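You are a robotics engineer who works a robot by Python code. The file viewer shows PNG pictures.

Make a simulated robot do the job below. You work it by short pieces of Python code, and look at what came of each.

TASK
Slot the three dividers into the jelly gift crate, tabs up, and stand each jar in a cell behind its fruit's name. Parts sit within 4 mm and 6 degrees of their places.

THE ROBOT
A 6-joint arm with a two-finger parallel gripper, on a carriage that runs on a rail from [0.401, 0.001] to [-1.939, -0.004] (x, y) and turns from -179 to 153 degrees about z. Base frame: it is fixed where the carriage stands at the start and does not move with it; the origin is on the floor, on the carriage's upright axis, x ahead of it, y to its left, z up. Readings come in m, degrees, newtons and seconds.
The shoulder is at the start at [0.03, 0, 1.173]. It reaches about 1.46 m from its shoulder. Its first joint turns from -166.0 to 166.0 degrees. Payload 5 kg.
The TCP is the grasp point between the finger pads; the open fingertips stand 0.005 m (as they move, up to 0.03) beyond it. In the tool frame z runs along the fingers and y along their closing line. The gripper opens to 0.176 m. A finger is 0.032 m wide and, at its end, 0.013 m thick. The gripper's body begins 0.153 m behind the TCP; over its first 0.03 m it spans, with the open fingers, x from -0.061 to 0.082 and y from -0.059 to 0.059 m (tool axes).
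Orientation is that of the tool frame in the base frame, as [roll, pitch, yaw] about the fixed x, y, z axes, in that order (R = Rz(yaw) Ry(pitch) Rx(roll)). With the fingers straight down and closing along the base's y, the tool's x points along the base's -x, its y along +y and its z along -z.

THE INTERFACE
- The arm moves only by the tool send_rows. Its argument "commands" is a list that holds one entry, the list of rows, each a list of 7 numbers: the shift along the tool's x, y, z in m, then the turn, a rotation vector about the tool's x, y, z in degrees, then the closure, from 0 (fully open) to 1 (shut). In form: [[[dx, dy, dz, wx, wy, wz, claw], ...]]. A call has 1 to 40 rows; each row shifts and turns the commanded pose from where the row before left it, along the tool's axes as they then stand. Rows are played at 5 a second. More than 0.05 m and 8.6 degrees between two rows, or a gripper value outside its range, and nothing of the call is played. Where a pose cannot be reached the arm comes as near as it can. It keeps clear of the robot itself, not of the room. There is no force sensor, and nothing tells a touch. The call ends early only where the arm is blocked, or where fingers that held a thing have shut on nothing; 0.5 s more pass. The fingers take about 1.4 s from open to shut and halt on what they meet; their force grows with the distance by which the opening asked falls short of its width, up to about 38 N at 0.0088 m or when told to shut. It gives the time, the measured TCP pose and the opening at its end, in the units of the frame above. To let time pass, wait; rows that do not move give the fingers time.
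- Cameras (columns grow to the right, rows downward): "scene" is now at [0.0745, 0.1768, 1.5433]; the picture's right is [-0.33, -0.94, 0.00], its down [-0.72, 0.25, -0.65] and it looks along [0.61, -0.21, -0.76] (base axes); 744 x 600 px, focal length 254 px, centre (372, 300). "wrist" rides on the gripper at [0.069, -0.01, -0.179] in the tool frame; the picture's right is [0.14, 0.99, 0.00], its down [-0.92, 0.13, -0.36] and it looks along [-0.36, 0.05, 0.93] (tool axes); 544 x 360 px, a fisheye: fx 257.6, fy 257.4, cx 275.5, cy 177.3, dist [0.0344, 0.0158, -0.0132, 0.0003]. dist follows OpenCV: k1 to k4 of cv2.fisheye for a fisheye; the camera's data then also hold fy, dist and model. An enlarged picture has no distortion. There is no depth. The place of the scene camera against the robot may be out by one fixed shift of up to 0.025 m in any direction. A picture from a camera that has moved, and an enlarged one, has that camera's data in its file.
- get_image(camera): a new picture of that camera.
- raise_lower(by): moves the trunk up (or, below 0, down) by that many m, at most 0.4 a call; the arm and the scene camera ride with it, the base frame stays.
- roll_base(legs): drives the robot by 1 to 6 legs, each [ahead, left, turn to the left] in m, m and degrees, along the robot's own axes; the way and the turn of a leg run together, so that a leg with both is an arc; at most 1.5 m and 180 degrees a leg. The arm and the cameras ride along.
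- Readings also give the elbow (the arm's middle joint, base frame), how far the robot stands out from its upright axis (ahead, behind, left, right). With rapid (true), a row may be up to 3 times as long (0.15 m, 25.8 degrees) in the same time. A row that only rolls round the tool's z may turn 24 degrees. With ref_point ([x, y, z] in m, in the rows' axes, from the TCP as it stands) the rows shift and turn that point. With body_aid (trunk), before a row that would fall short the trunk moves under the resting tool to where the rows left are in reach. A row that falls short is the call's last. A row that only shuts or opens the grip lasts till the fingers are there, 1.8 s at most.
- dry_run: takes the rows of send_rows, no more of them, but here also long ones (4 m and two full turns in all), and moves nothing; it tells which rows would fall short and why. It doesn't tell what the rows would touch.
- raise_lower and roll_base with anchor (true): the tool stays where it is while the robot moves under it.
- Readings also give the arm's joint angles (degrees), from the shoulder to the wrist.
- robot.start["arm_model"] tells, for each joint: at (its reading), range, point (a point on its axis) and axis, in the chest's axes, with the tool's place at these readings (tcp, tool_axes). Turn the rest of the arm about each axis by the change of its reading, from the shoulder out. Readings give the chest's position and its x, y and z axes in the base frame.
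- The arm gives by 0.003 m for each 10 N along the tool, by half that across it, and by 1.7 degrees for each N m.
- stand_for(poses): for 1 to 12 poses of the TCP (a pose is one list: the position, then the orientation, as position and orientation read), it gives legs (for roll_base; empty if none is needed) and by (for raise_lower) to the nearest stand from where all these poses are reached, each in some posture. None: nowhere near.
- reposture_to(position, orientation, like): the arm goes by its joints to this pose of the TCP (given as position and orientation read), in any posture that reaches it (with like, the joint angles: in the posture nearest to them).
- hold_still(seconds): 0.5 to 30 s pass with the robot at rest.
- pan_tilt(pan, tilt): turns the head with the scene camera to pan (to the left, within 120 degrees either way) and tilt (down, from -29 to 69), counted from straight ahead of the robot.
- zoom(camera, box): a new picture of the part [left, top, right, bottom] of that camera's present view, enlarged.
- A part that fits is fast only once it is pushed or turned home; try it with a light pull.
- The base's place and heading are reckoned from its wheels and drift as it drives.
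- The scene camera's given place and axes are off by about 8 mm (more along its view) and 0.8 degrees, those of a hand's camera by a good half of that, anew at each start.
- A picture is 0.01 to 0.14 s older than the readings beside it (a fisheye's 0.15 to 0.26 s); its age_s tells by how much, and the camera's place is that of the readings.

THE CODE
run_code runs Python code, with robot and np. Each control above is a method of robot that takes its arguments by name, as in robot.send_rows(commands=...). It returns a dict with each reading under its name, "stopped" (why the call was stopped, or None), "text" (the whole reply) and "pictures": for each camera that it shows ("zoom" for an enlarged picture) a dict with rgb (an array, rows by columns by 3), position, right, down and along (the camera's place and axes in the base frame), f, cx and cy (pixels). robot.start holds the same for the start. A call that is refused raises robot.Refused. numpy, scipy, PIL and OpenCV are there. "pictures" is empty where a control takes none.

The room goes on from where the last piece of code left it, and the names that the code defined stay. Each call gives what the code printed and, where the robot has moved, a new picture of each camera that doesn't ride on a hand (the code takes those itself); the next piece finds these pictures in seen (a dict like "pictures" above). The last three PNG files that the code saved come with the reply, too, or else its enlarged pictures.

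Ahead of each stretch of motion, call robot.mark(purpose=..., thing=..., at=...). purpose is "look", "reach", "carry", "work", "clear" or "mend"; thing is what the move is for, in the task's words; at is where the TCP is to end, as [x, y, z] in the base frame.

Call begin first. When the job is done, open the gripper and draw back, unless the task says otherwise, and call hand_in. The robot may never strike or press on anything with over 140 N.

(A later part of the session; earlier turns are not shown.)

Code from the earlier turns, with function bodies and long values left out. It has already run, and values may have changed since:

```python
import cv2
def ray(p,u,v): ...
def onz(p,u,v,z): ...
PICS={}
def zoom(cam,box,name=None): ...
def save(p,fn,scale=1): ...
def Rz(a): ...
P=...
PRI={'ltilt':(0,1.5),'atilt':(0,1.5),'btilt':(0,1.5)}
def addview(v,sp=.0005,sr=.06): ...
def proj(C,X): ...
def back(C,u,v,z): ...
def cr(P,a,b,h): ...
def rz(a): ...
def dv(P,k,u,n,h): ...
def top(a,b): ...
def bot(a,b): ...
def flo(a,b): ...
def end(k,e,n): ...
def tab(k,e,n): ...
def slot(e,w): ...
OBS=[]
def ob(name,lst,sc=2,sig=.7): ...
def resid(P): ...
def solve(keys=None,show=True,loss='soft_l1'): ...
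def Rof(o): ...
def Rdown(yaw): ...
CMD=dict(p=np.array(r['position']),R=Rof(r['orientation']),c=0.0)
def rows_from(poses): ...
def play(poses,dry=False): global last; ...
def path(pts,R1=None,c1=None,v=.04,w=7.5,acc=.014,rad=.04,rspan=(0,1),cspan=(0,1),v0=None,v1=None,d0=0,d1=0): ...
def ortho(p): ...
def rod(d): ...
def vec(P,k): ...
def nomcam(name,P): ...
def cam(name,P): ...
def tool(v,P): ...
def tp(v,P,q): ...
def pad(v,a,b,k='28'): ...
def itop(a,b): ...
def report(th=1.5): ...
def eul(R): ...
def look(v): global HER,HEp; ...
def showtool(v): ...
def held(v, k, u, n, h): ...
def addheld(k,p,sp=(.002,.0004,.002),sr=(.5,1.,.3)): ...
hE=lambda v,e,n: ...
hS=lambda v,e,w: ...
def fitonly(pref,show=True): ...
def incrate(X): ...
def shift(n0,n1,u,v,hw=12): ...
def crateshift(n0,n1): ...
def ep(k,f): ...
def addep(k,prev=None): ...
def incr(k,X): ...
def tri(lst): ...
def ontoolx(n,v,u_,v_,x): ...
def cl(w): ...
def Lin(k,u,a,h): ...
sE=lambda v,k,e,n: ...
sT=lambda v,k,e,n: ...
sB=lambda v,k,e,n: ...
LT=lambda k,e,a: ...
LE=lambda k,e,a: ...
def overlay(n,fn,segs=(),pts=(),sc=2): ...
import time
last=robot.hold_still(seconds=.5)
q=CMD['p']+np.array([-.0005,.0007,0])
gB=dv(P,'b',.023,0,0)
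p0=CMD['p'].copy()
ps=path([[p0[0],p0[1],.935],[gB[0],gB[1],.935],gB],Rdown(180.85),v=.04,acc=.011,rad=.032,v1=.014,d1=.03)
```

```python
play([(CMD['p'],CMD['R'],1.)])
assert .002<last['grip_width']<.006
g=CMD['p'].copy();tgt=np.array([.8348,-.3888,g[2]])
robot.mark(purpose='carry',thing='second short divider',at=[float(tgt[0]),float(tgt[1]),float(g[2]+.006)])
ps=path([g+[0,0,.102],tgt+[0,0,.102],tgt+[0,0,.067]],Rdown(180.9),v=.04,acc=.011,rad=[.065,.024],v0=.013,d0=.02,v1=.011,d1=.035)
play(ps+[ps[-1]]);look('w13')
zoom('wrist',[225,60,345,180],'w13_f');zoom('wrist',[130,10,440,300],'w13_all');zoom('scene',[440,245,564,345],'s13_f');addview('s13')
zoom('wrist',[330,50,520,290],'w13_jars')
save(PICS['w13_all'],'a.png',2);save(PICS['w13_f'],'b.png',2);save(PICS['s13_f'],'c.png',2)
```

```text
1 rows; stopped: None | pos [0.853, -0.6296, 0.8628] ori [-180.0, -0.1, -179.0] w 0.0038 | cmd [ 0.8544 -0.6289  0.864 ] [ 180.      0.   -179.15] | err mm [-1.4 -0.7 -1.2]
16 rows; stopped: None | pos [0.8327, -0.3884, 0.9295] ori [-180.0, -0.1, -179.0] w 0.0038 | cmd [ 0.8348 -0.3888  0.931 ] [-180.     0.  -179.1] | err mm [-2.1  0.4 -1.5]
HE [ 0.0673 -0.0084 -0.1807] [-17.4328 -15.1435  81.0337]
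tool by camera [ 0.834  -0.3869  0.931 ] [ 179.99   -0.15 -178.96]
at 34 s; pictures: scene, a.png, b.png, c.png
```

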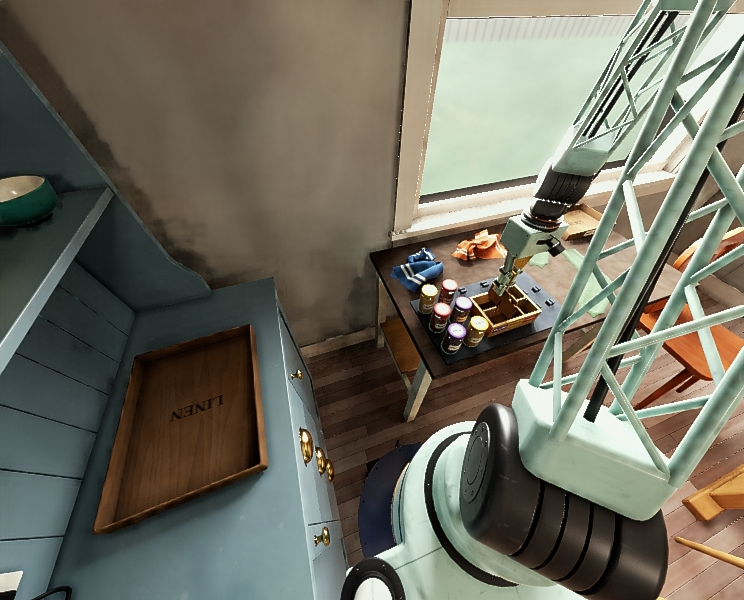

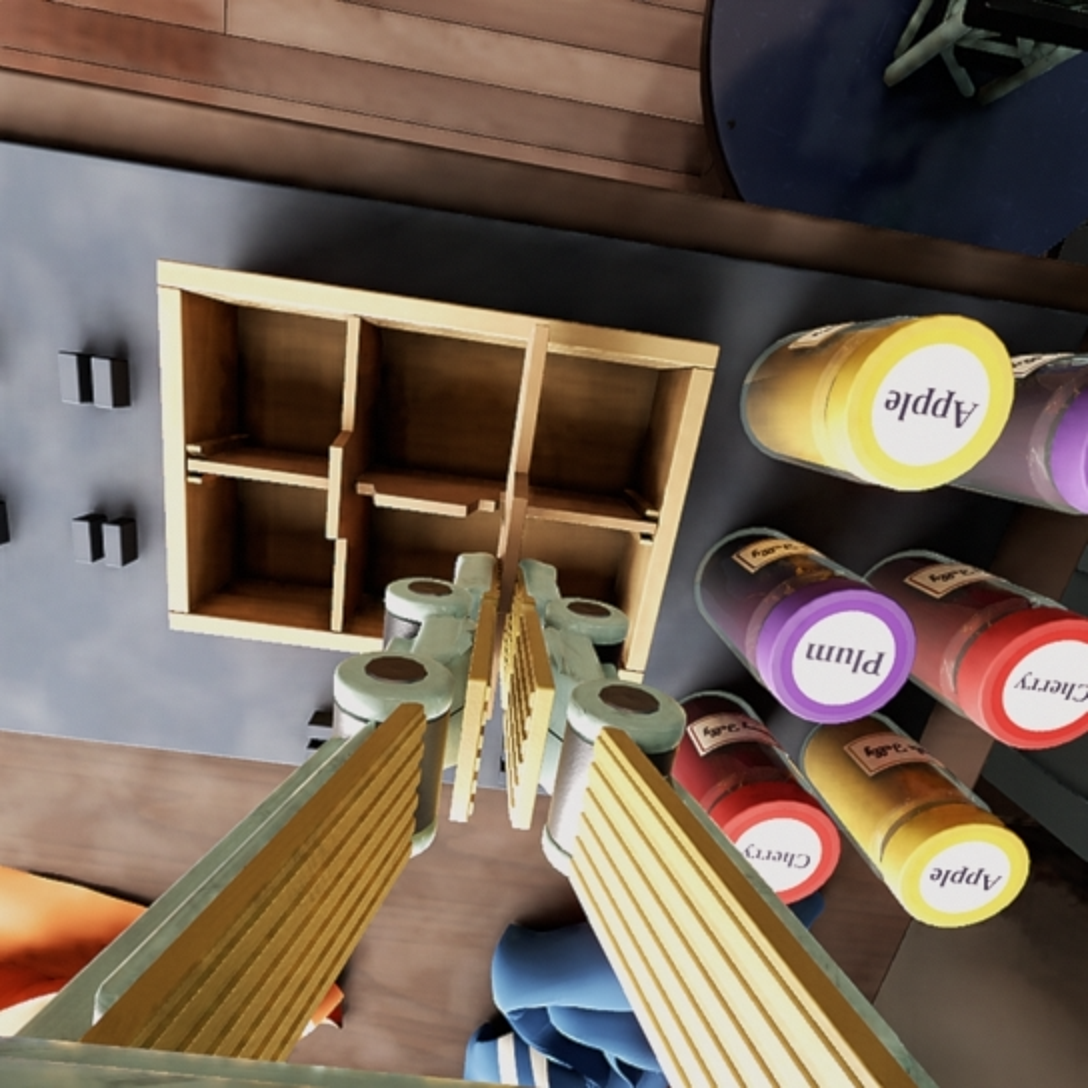

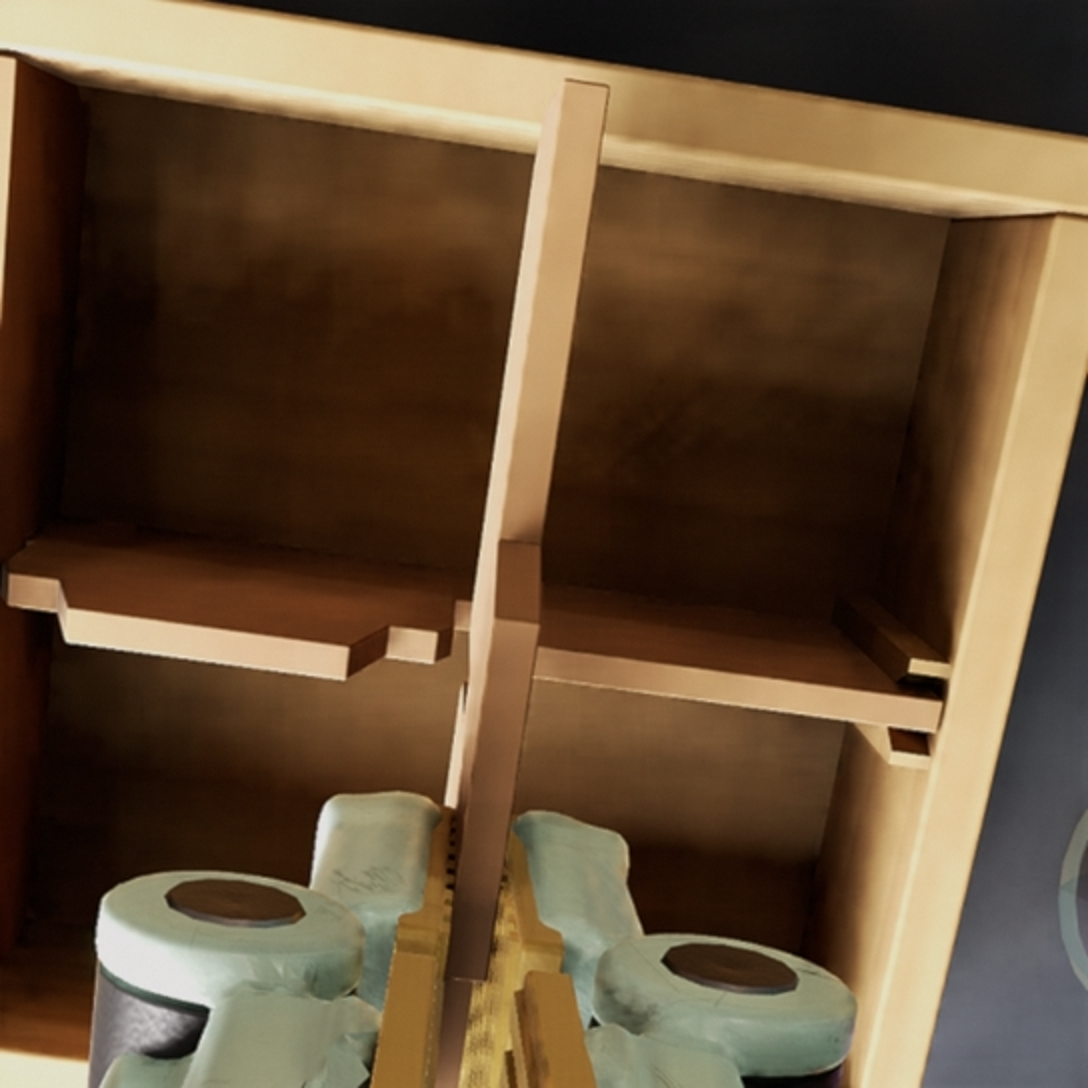

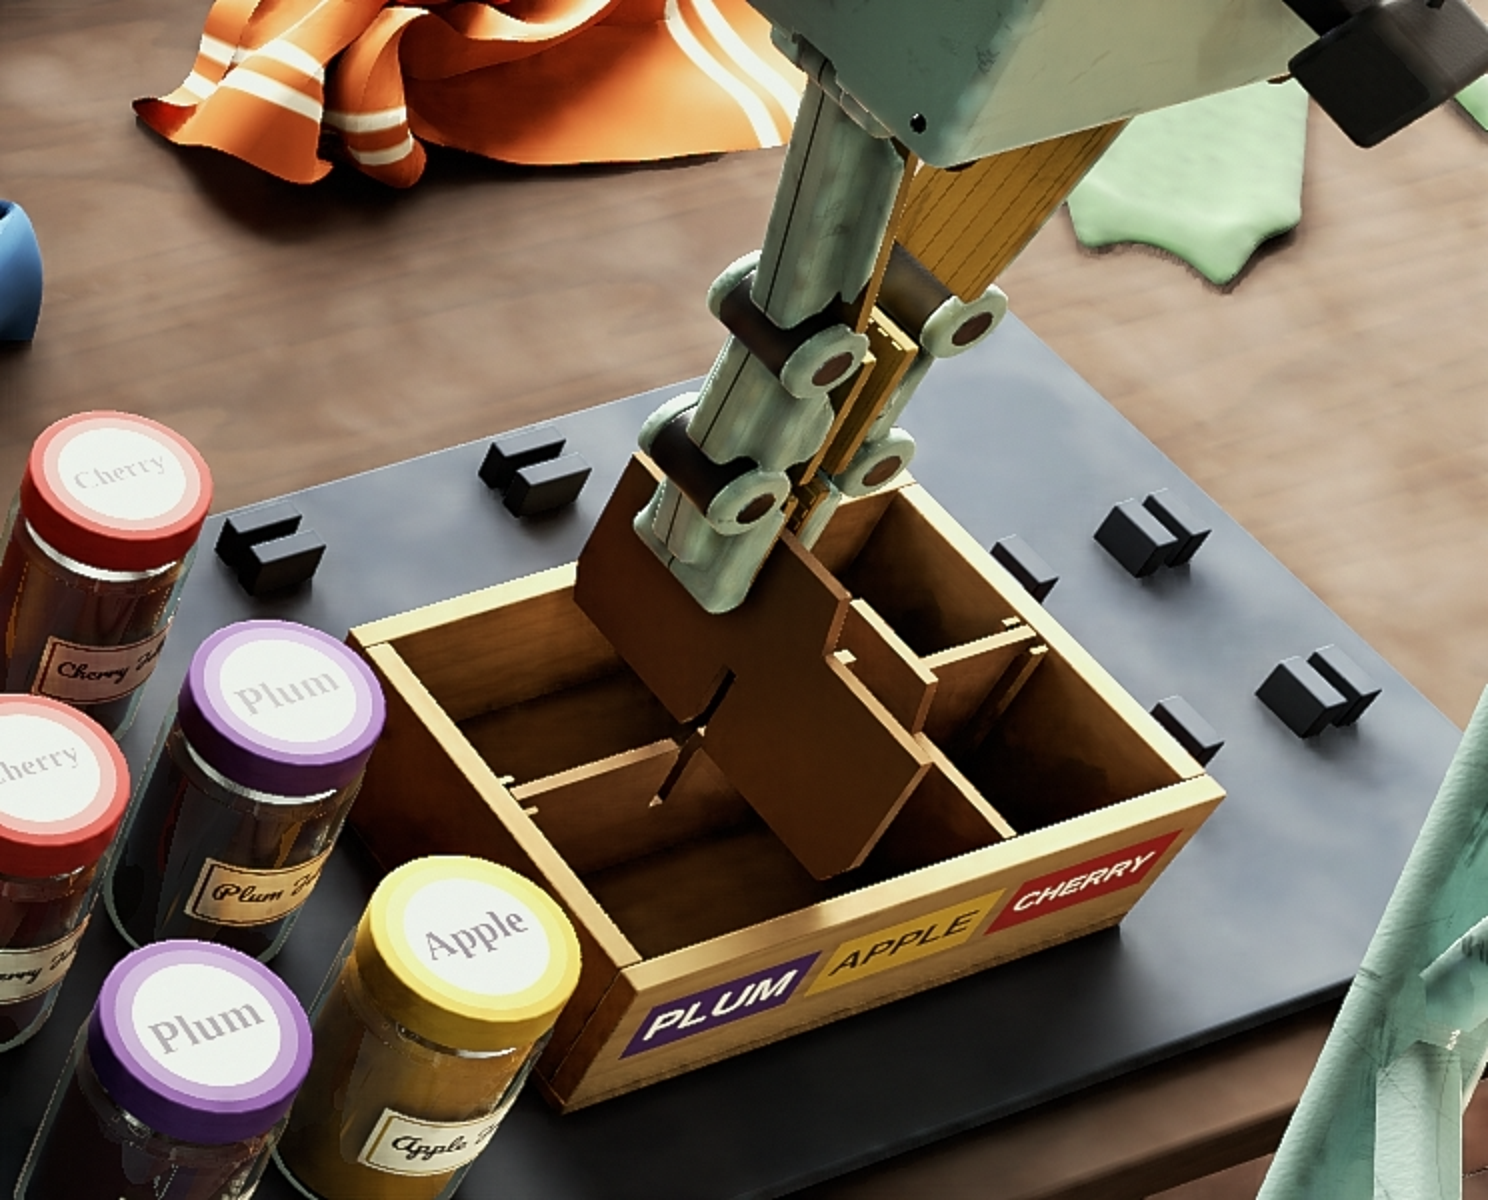

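```python
addview('w13',.001,.12);addheld('hB',[.023,0,.013])
P['Lc']=0;PRI['Lc']=(0,.0007)
def Lin2(k,u,a,h): return ep(k,lambda P:cr(P,a*P['td']/2,P['Lc']+u(P),h(P)))
LT2=lambda k,e,a:Lin2(k,lambda P:e*P['Wt']/2,a,lambda P:P['H']+P['Ht'])
LE2=lambda k,e,a:Lin2(k,lambda P:e*P['Ll']/2,a,lambda P:P['H'])
ob('w13_all',[(ep('e11',top(-1,-1)),158,259),(ep('e11',top(-1,1)),719,346),(ep('e11',top(1,-1)),170,629)])
ob('w13_f',[(sE('w13','hB',1,1),565,79),(sE('w13','hB',1,-1),609,86),(sT('w13','hB',1,1),495,618),(sT('w13','hB',1,-1),540,623),(sT('w13','hB',-1,-1),487,979),
  (LT2('e11',-1,-1),69,608),(LT2('e11',-1,1),65,642),(LT2('e11',1,-1),350,646),(LT2('e11',1,1),345,679),(LE2('e11',1,-1),943,701),(LE2('e11',1,1),936,733)],sig=1.)
ob('s13_f',[(ep('e11',top(1,1)),346.8,630),(ep('e11',top(-1,1)),635.5,990.5),(ep('e11',top(-1,-1)),1225.6,793.9),
  (sE('w13','hB',-1,-1),634,454),(sE('w13','hB',1,-1),920,767),(sT('w13','hB',1,-1),840,602),(sB('w13','hB',1,-1),819,882)])
fitonly(['hB','w13','s13','Lc']);report(2);showtool('w13')
for e in(1,0,-1):
    for h in(0,P['Hd']): print(e,round(h,3),incr('e11',held('w13','hB',e*P['Ls']/2,0,h)(P)).round(2))
print('slot',(P['Lc']+P['so'])*1e3)
```

```text
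rms 0.6216759800853913 727
hBp0=0.0231±0.0001, hBr0=0.2788±0.3515, hBp1=-0.0001±0.0001, hBr1=0.7588±0.2780, hBp2=0.0146±0.0005, hBr2=0.1634±0.1499, Lc=0.0001±0.0003
s1_crate [501. 996.] [-2.8  0.7]
s0_b [299. 856.] [-1.7  1.2]
w3_f [658. 888.] [ 1.1 -2.4]
w13 tool [ 0.8344 -0.3881  0.9327] [ 179.98    0.04 -179.  ] dp mm [-1.07  0.09 -1.49] dr [-0.19 -0.03  0.03]
1 0 [-60.74  31.25  68.07]
1 0.056 [-60.04  31.51 124.05]
0 0 [-2.45 31.1  67.34]
0 0.056 [ -1.75  31.36 123.32]
-1 0 [55.83 30.96 66.62]
-1 0.056 [ 56.53  31.21 122.6 ]
slot 30.61700075701218
at 34 s; pictures: none, as the robot has not moved
```

```python
q=CMD['p']+np.array([.0021,-.0006,0])
robot.mark(purpose='work',thing='second short divider',at=[float(q[0]),float(q[1]),.8683])
ps=path([q+[0,0,-.003],[q[0],q[1],.8683]],Rdown(180.97),v=.009,acc=.005,rad=.001,v1=.003,d1=.006)
play(ps+[ps[-1]]);look('w14')
zoom('wrist',[225,60,345,180],'w14_f');zoom('wrist',[130,10,440,300],'w14_all');zoom('scene',[440,245,564,345],'s14_f');addview('s14')
zoom('scene',[395,265,519,365],'s14_jars')
crateshift('s12_f','s14_f')
save(PICS['w14_all'],'a.png',2);save(PICS['w13_jars'],'b.png',2);save(PICS['s14_f'],'c.png',2)
```

```text
11 rows; stopped: None | pos [0.8374, -0.3908, 0.8684] ori [-179.7, -0.1, -178.9] w 0.0038 | cmd [ 0.8369 -0.3894  0.8683] [ 180.      0.   -179.03] | err mm [ 0.5 -1.4  0.1]
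HE [ 0.0694 -0.0097 -0.1805] [-17.5335 -15.1115  81.103 ]
tool by camera [ 0.8368 -0.3904  0.8698] [-179.81   -0.12 -178.92]
crate px shift [(-1.5, -1.25, 0.98), (-1.0, -0.5, 0.85), (-1.0, -1.0, 0.98), (-1.125, -0.375, 0.97)] ref (0.0, 0.0, 1.0)
at 36 s; pictures: scene, a.png, b.png, c.png
```

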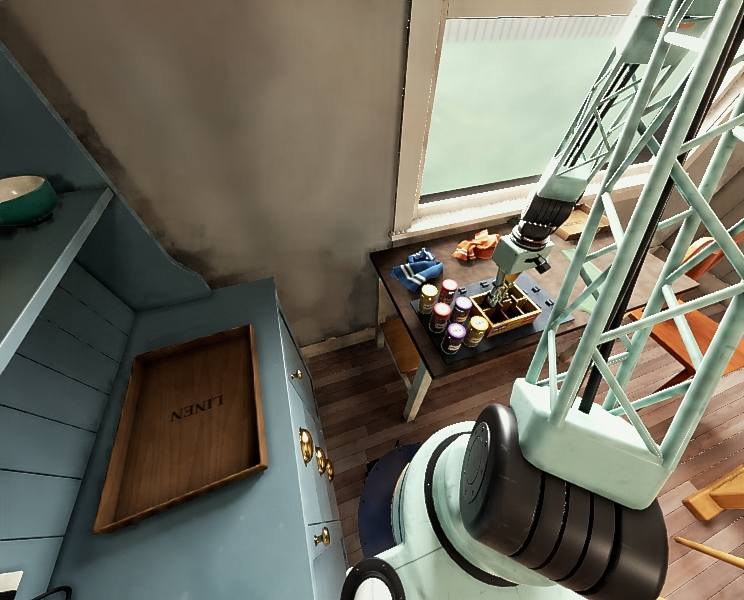

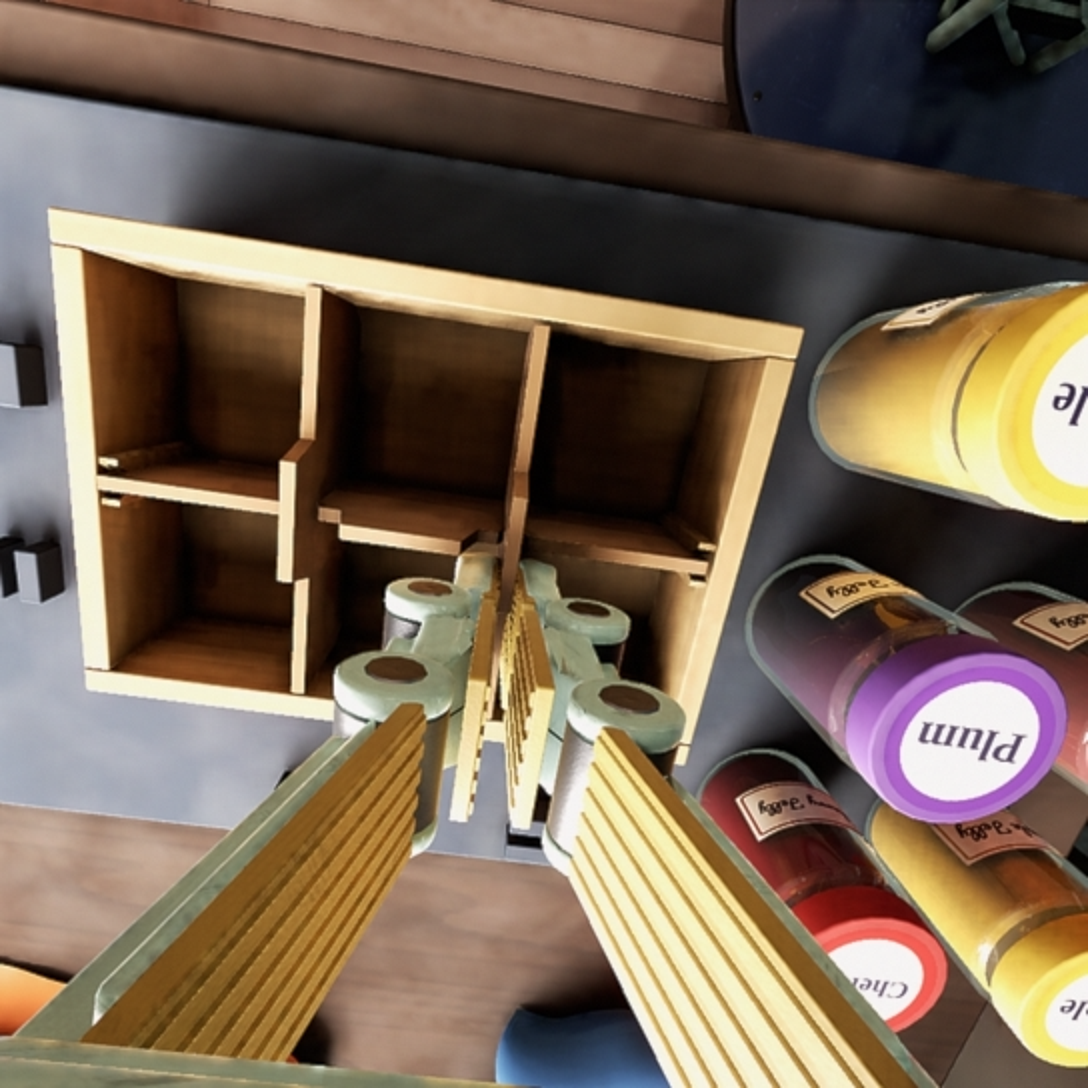

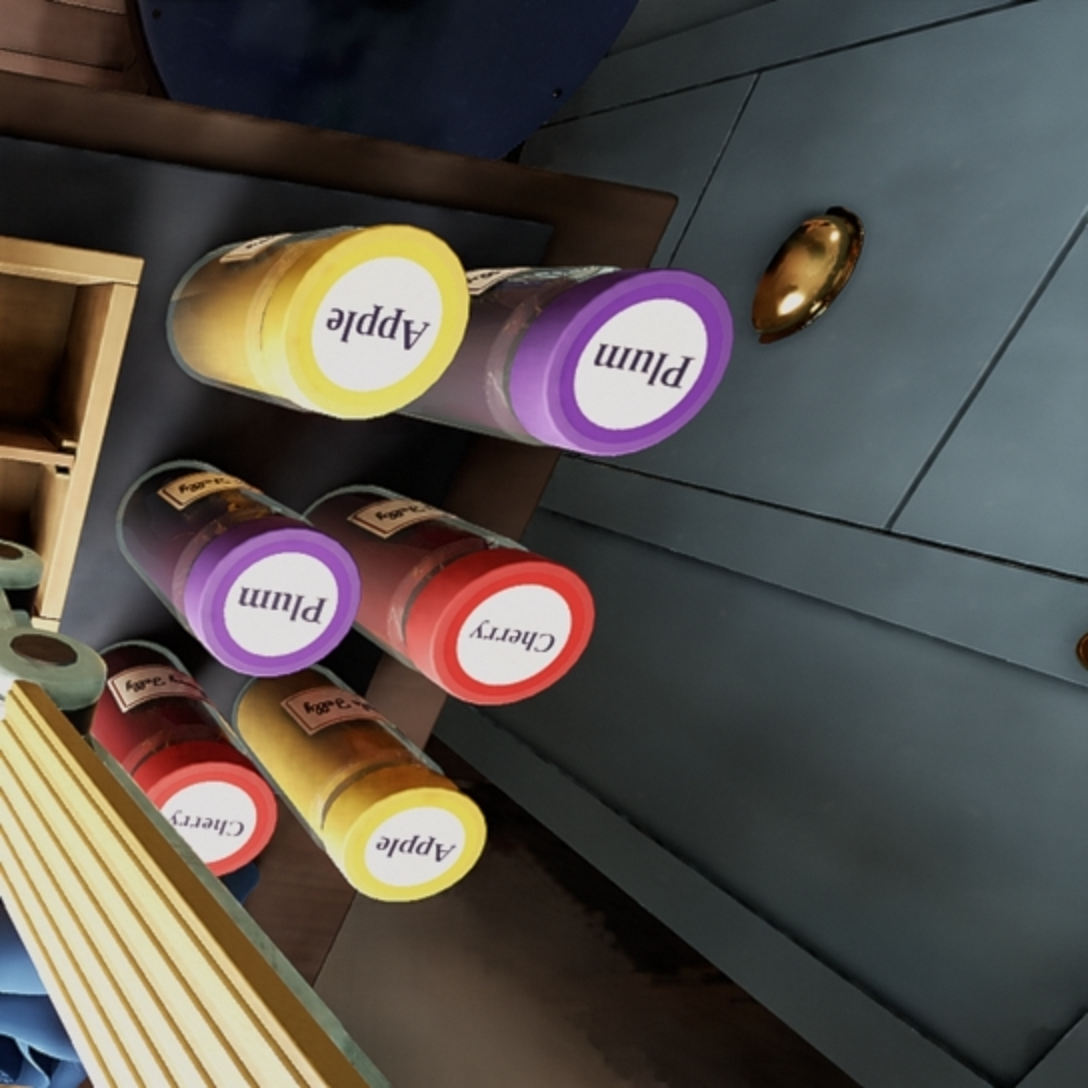

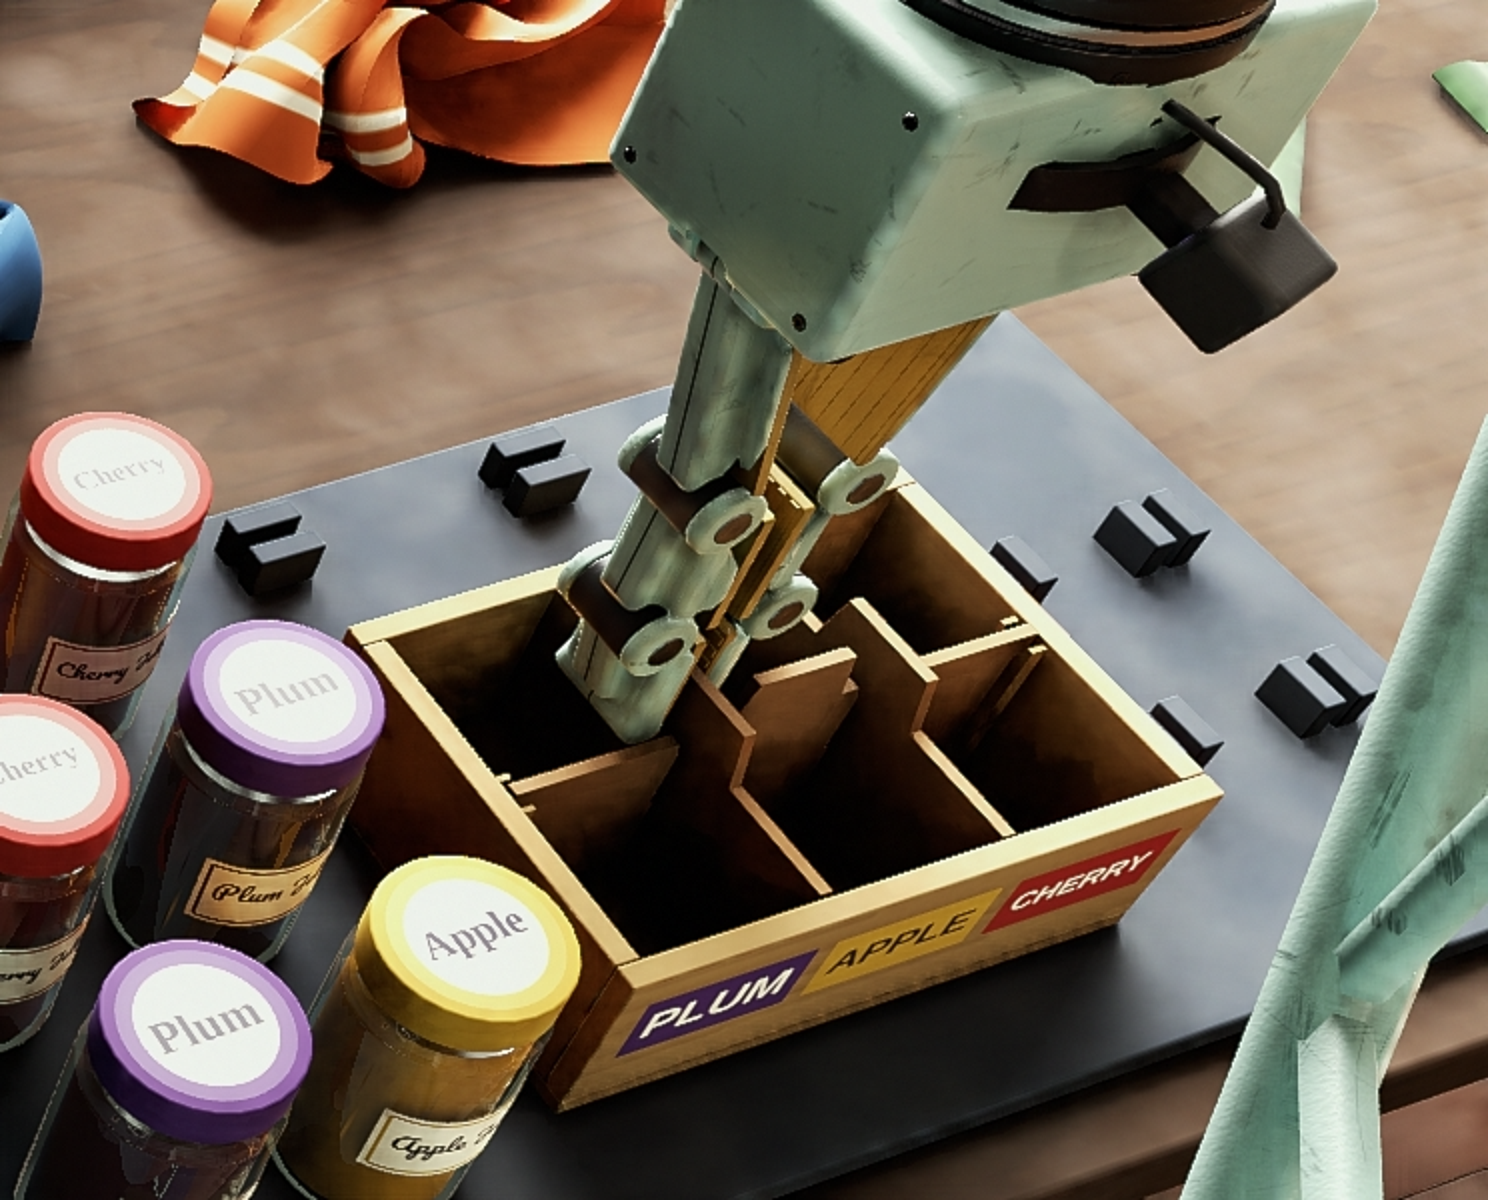

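```python
addep('e14','e11');addview('w14',.001,.2)
ob('w14_all',[(ep('e14',top(-1,-1)),48,208),(ep('e14',top(-1,1)),804,328),(ep('e14',top(1,-1)),86,689)])
ob('s14_f',[(ep('e14',top(1,1)),345,628),(ep('e14',top(-1,1)),633,988),(ep('e14',top(-1,-1)),1223.7,793),(sE('w14','hB',1,-1),821,895),(sT('w14','hB',1,-1),744,737)])
fitonly(['e14','w14','s14']);showtool('w14')
for e in(1,-1): print(e,incr('e14',held('w14','hB',e*P['Ls']/2,0,P['Hd'])(P)).round(2))
from scipy.ndimage import map_coordinates,gaussian_filter1d
def circfit(xy,thr=.0004):
    best=None;rng=np.random.default_rng(0)
    def fit(p):
        s_=np.linalg.lstsq(np.c_[2*p,np.ones(len(p))],(p**2).sum(1),rcond=None)[0];return s_[:2],np.sqrt(s_[2]+s_[:2]@s_[:2])
    m0=xy.mean(0);xy=xy-m0
    for i in range(300):
        c,r_=fit(xy[rng.choice(len(xy),3,replace=False)]);m=abs(np.linalg.norm(xy-c,axis=1)-r_)<thr
        if best is None or m.sum()>best.sum(): best=m
    c,r_=fit(xy[best]);return c+m0,r_,best.mean()
def disc(n,X,r0=.013,r1=.0205,C=None,it=2):
    """white disc on a lid: centre (on the plane z=X[2]), radius, share of inliers"""
    C=C or cam(n,P);im=PICS[n]['rgb'].astype(float).min(2);X=np.array(X,float)
    for _ in range(it):
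        pts=[];rr=np.linspace(r0,r1,76)
        for a in np.linspace(0,2*np.pi,90,endpoint=False):
            d=np.array([np.cos(a),np.sin(a),0]);uv=proj(C,X+rr[:,None]*d)
            if uv.min()<1 or uv[:,0].max()>im.shape[1]-1 or uv[:,1].max()>im.shape[0]-1: continue
            v=map_coordinates(im,[uv[:,1]-.5,uv[:,0]-.5],order=1);gq=-gaussian_filter1d(v,2,order=1,mode='nearest')
            pts.append((X+rr[np.argmax(gq)]*d)[:2])
        c,r_,fr=circfit(np.array(pts));X[:2]=c
    return X,r_,fr*len(pts)/90
J0={'A1':((1013,690),(377,323)),'P2':((744,783),(642,364)),'P1':((825,447),(282,604)),'C2':((568,524),(513,635)),'C1':((659,230),(207,822)),'A2':((415,296),(415,846))}
J={}
for k,(a,b) in J0.items():
    X,e=tri([('s1_jars',*a),('w13_jars',*b)]);J[k]=X;print(k,X,e)
zj=np.mean([X[2] for X in J.values()])
for k in J:
    for n in('s1_jars','w13_jars','w13_all','w14_all','w5_all','w1_jars','w10_all'):
        try:
            X,r_,fr=disc(n,[*J[k][:2],zj])
            if fr>.5: print(k,n,X,round(r_,4),round(fr,2))
        except Exception as ex: pass
```

```text
rms 0.6214746480250604 754
e14x=0.0008±0.0008, e14y=0.0000±0.0009, e14yaw=-0.1990±0.1259
w14 tool [ 0.8369 -0.3898  0.8698] [ 179.91   -0.13 -178.86] dp mm [-0.42  0.13  0.08] dr [-0.02  0.28  0.05]
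1 [-57.76  28.95  61.45]
-1 [58.81 29.15 59.64]
A1 [ 0.7552 -0.2668  0.8894] [np.float64(0.59), np.float64(0.59)]
P2 [ 0.7535 -0.1885  0.8885] [np.float64(0.09), np.float64(0.09)]
P1 [ 0.84   -0.2649  0.8892] [np.float64(0.3), np.float64(0.3)]
C2 [ 0.8392 -0.1872  0.8885] [np.float64(0.28), np.float64(0.28)]
C1 [ 0.9253 -0.2634  0.8892] [np.float64(0.4), np.float64(0.4)]
A2 [ 0.9242 -0.1857  0.8892] [np.float64(0.69), np.float64(0.69)]
A1 s1_jars [ 0.7547 -0.2665  0.889 ] 0.0178 0.97
A1 w13_jars [ 0.7555 -0.2667  0.889 ] 0.0177 0.99
A1 w13_all [ 0.7555 -0.2667  0.889 ] 0.0177 0.99
code33:12: RuntimeWarning: Mean of empty slice.
  m0=xy.mean(0);xy=xy-m0
numpy/_core/_methods.py:144: RuntimeWarning: invalid value encountered in scalar divide
  ret = ret.dtype.type(ret / rcount)
P2 s1_jars [ 0.7533 -0.1884  0.889 ] 0.0178 1.0
P2 w13_jars [ 0.7543 -0.1891  0.889 ] 0.0178 1.0
P1 s1_jars [ 0.8399 -0.265   0.889 ] 0.0179 1.0
P1 w13_jars [ 0.8404 -0.2651  0.889 ] 0.0178 1.0
P1 w13_all [ 0.8403 -0.2652  0.889 ] 0.0178 1.0
P1 w14_all [ 0.84   -0.2636  0.889 ] 0.0179 1.0
P1 w5_all [ 0.8403 -0.265   0.889 ] 0.0178 0.67
P1 w1_jars [ 0.8402 -0.2647  0.889 ] 0.0178 1.0
P1 w10_all [ 0.8404 -0.264   0.889 ] 0.0179 0.94
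C2 s1_jars [ 0.8384 -0.187   0.889 ] 0.0178 1.0
C2 w13_jars [ 0.8391 -0.1875  0.889 ] 0.0178 1.0
C2 w13_all [ 0.839  -0.1874  0.889 ] 0.0178 0.68
C1 s1_jars [ 0.925  -0.2636  0.889 ] 0.0179 0.99
C1 w13_jars [ 0.9256 -0.2637  0.889 ] 0.0179 0.72
C1 w13_all [ 0.9255 -0.2636  0.889 ] 0.0179 0.73
C1 w14_all [ 0.9253 -0.262   0.889 ] 0.0178 0.6
C1 w5_all [ 0.9252 -0.2637  0.889 ] 0.0178 1.0
C1 w1_jars [ 0.9253 -0.2632  0.889 ] 0.0178 1.0
C1 w10_all [ 0.9258 -0.2625  0.889 ] 0.0179 1.0
A2 s1_jars [ 0.9236 -0.1855  0.889 ] 0.0178 0.98
A2 w13_jars [ 0.9242 -0.1858  0.889 ] 0.0178 0.99
A2 w13_all [ 0.9242 -0.1858  0.889 ] 0.0178 0.98
A2 w1_jars [ 0.9239 -0.1852  0.889 ] 0.0177 0.99
at 36 s; pictures: none, as the robot has not moved
```

```python
import warnings;warnings.simplefilter('ignore')
P['Hj']=.1003
for k in J: P['j'+k+'x'],P['j'+k+'y']=J[k][:2]
def jar(k): return lambda P:np.array([P['j'+k+'x'],P['j'+k+'y'],P['zb']+P['Hj']])
def objars(n,keys):
    for k in keys:
        try: X,r_,fr=disc(n,jar(k)(P))
        except Exception: continue
        if fr>.55 and abs(r_-.0178)<.0006: OBS.append((n,jar(k),proj(cam(n,P),X)[0],.35))
for n in('s1_jars','w13_jars','w14_all','w5_all','w1_jars','w10_all','s14_jars','s5_f','s8_f','s11_f','s13_f','s10_f','s7_f'): objars(n,J)
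for k in[k for k in P if k.startswith('w9') or k.startswith('s9') or k[:2] in('w4','s4','w6','s6') or k[:3] in('w12','s12') or k=='chh']:
    P.pop(k);PRI.pop(k,None)
t0=time.time();solve();print(time.time()-t0);report(2)
for v in('w5','w7','w8','w10','w11','w13','w14'): showtool(v)
for e in(1,-1): print(e,incr('e14',held('w14','hB',e*P['Ls']/2,0,P['Hd'])(P)).round(2))
def circ(X,r_,z): a=np.linspace(0,2*np.pi,60);return np.c_[X[0]+r_*np.cos(a),X[1]+r_*np.sin(a),np.full(60,z)]
sg=[]
for k in J:
    X=jar(k)(P);sg+=[circ(X,.025,X[2]),circ(X,.025,X[2]-.015),circ(X,.027,P['zb'])]
overlay('s1_jars','a.png',sg);overlay('w14_all','b.png',sg)
```

```text
rms 0.5404014516181462 1026
zb=0.7887±0.0008, cx=0.8127±0.0004, cy=-0.4194±0.0003, cyaw=1.0460±0.1180, L=0.1948±0.0004, W=0.1332±0.0003, H=0.0619±0.0003, t=0.0078±0.0001, tf=0.0072±0.0005, lx=0.9524±0.0006, ly=-0.4070±0.0004, lyaw=91.0093±0.1276, ltilt=-0.1248±0.3385, Ll=0.1774±0.0004, Hd=0.0560±0.0003, Wt=0.0319±0.0001, Ht=0.0181±0.0002, td=0.0038±0.0001, so=0.0306±0.0001, sw=0.0045±0.0003, sd=0.0284±0.0004, ax=0.8301±0.0004, ay=-0.5690±0.0006, ayaw=1.0124±0.1388, atilt=-0.1861±0.3683, bx=0.8312±0.0005, by=-0.6293±0.0007, byaw=0.8897±0.1419, btilt=0.0049±0.4448, Ls=0.1166±0.0002, Hs=0.0559±0.0003, Hts=0.0180±0.0002, Wts=0.0319±0.0001, Sp0=-0.0036±0.0016, Sr0=-0.1723±0.0559, Sp1=0.0195±0.0012, Sr1=-0.5099±0.0897, Sp2=0.0120±0.0020, Sr2=-0.6298±0.0922, Wcp0=0.0003±0.0003, Wcr0=0.1959±0.0649, Wcp1=0.0013±0.0003, Wcr1=-0.0480±0.0791, Wcp2=0.0002±0.0008, Wcr2=0.0693±0.1071, pw=0.0313±0.0003, zt28=0.0297±0.0007, op28=0.0290±0.0004, zt20=0.0282±0.0007, op20=0.0207±0.0003, hLp0=0.0000±0.0002, hLr0=0.3961±0.3028, hLp1=0.0001±0.0001, hLr1=-0.0064±0.1607, hLp2=0.0212±0.0008, hLr2=-0.1899±0.1276, ch=0.0052±0.0003, e7x=0.0007±0.0001, e7y=-0.0003±0.0002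, e7yaw=-0.1000±0.0693, Lb=-0.0005±0.0002, zt22=0.0289±0.0007, op22=0.0222±0.0003, hAp0=0.0234±0.0002, hAr0=0.3803±0.3468, hAp1=-0.0000±0.0001, hAr1=0.0574±0.2175, hAp2=0.0123±0.0008, hAr2=0.0036±0.1575, e11x=0.0004±0.0002, e11y=-0.0000±0.0002, e11yaw=-0.0419±0.0817, hBp0=0.0231±0.0002, hBr0=-0.0549±0.3393, hBp1=-0.0001±0.0001, hBr1=0.5883±0.2497, hBp2=0.0141±0.0008, hBr2=0.0869±0.1700, Lc=0.0001±0.0002, e14x=0.0015±0.0003, e14y=-0.0006±0.0003, e14yaw=-0.1932±0.1170, Hj=0.1007±0.0004, jA1x=0.7548±0.0005, jA1y=-0.2663±0.0005, jP2x=0.7535±0.0006, jP2y=-0.1883±0.0006, jP1x=0.8399±0.0005, jP1y=-0.2648±0.0005, jC2x=0.8385±0.0006, jC2y=-0.1868±0.0006, jC1x=0.9249±0.0005, jC1y=-0.2633±0.0005, jA2x=0.9236±0.0006, jA2y=-0.1853±0.0006
17.877224922180176
s1_crate [501. 996.] [-3.1  0.9]
s0_b [299. 856.] [-1.7  1.4]
w3_f [658. 888.] [ 1.1 -2.4]
w5 tool [ 0.8112 -0.4205  0.9373] [179.98   0.14  91.65] dp mm [-0.58 -0.02 -0.2 ] dr [ 0.03  0.04 -0.  ]
w7 tool [ 0.8131 -0.42    0.8779] [179.89  -0.02  90.75] dp mm [-0.18  0.11 -1.02] dr [-0.03 -0.13  0.53]
w8 tool [ 0.8544 -0.5687  0.8638] [-179.83    0.06 -178.93] dp mm [-0.44  1.07 -0.08] dr [-0.07 -0.09  0.08]
w10 tool [ 0.8382 -0.4503  0.9289] [-179.88   -0.02 -178.84] dp mm [ 0.26 -0.34  0.35] dr [ 0.06 -0.05 -0.02]
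w11 tool [ 0.837  -0.4492  0.8693] [-179.89   -0.11 -178.85] dp mm [-0.46  0.03 -0.51] dr [-0.01  0.01 -0.04]
w13 tool [ 0.834  -0.3876  0.9325] [ 179.91   -0.05 -178.96] dp mm [-0.91  0.07 -1.46] dr [-0.11  0.06  0.02]
w14 tool [ 0.8374 -0.3903  0.8694] [-179.89   -0.16 -178.87] dp mm [-0.28  0.56  0.62] dr [ 0.03  0.1  -0.02]
1 [-57.87  28.93  61.41]
-1 [58.75 29.32 59.89]
at 36 s; pictures: a.png, b.png
```

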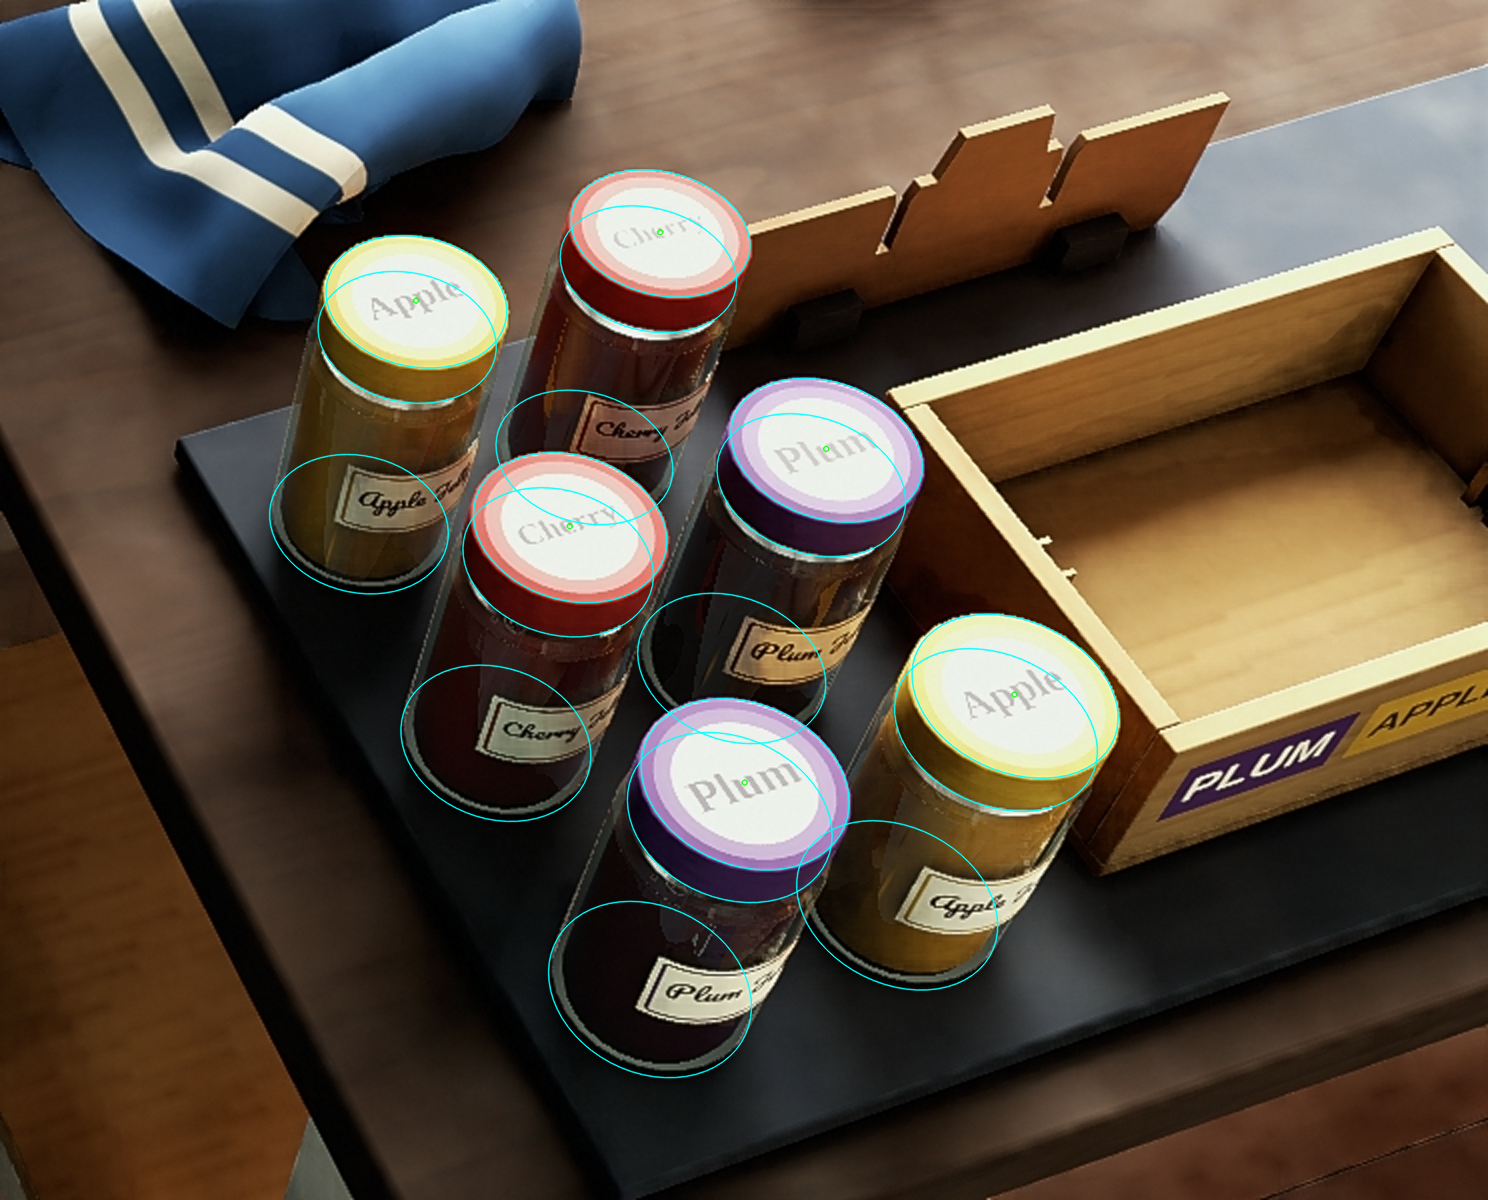

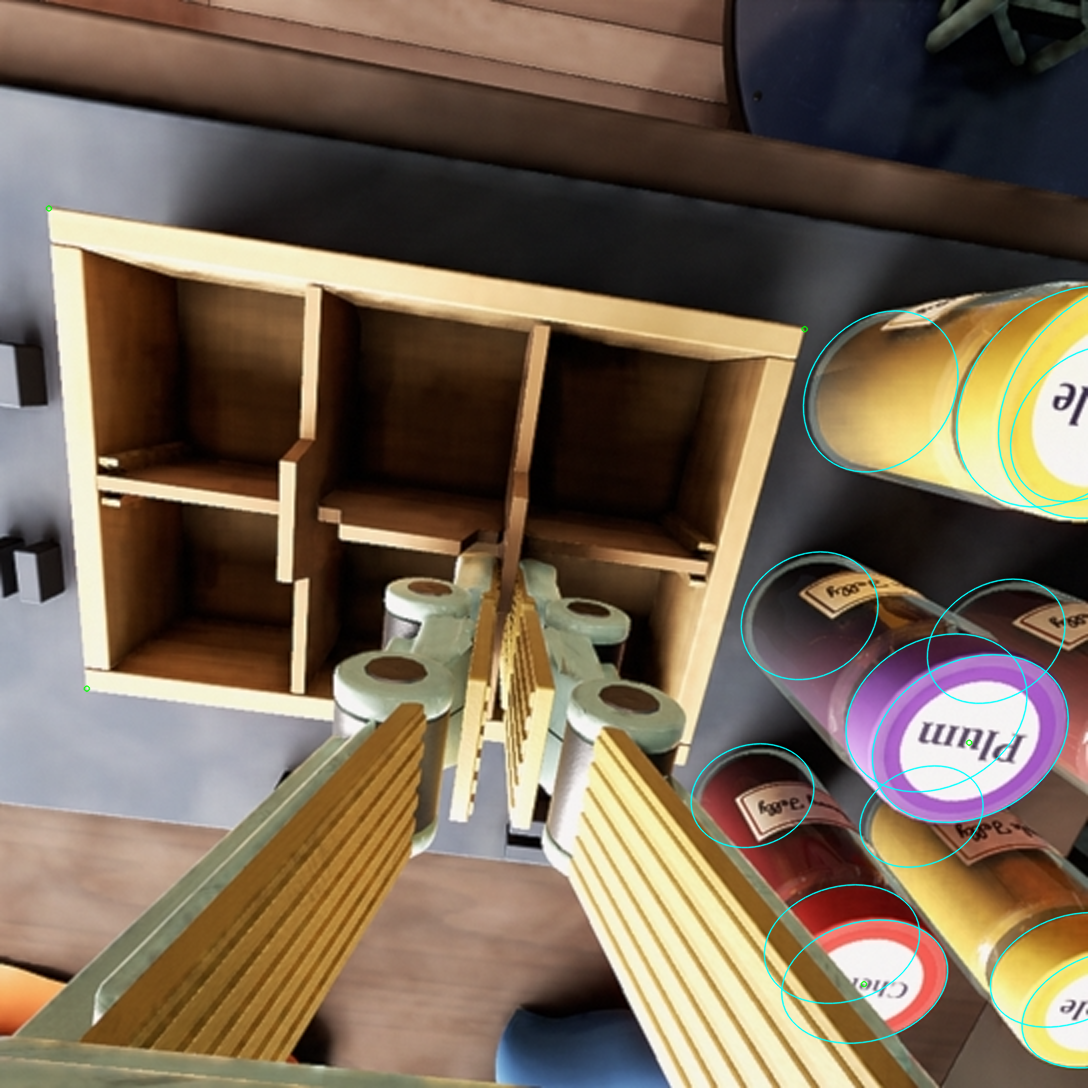

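```python
def crp(k,a,b,h): return ep(k,lambda P:cr(P,a,b,h))(P)
def rect(n,k,h=None,s_=5,fn=None,grid=True):
    h=P['H'] if h is None else h
    a=np.arange(85,-85,-1/s_)-.5/s_;b=np.arange(115,-115,-1/s_)-.5/s_;B,A=np.meshgrid(b,a)
    X=crp(k,0,0,h)+(np.c_[A.ravel(),B.ravel(),0*A.ravel()]/1e3)@rz(P['cyaw']+P[k+'yaw']).T
    uv=proj(cam(n,P),X).reshape(*A.shape,2).astype(np.float32)-.5
    im=cv2.remap(PICS[n]['rgb'],uv[...,0],uv[...,1],cv2.INTER_CUBIC)
    if grid:
        for bb in(97.4,89.6,32.5,28.7):
            for sg in(1,-1): im[::3,int((115-sg*bb)*s_)]=(0,255,255)
        for aa in(66.6,58.8,1.9):
            for sg in(1,-1): im[int((85-sg*aa)*s_),::3]=(0,255,255)
    if fn: save(im,fn)
    return im
rect('w14_all','e14',fn='a.png');rect('s14_f','e14',fn='b.png');rect('w13_all','e11',fn='c.png');
```

```text
at 36 s; pictures: a.png, b.png, c.png
```

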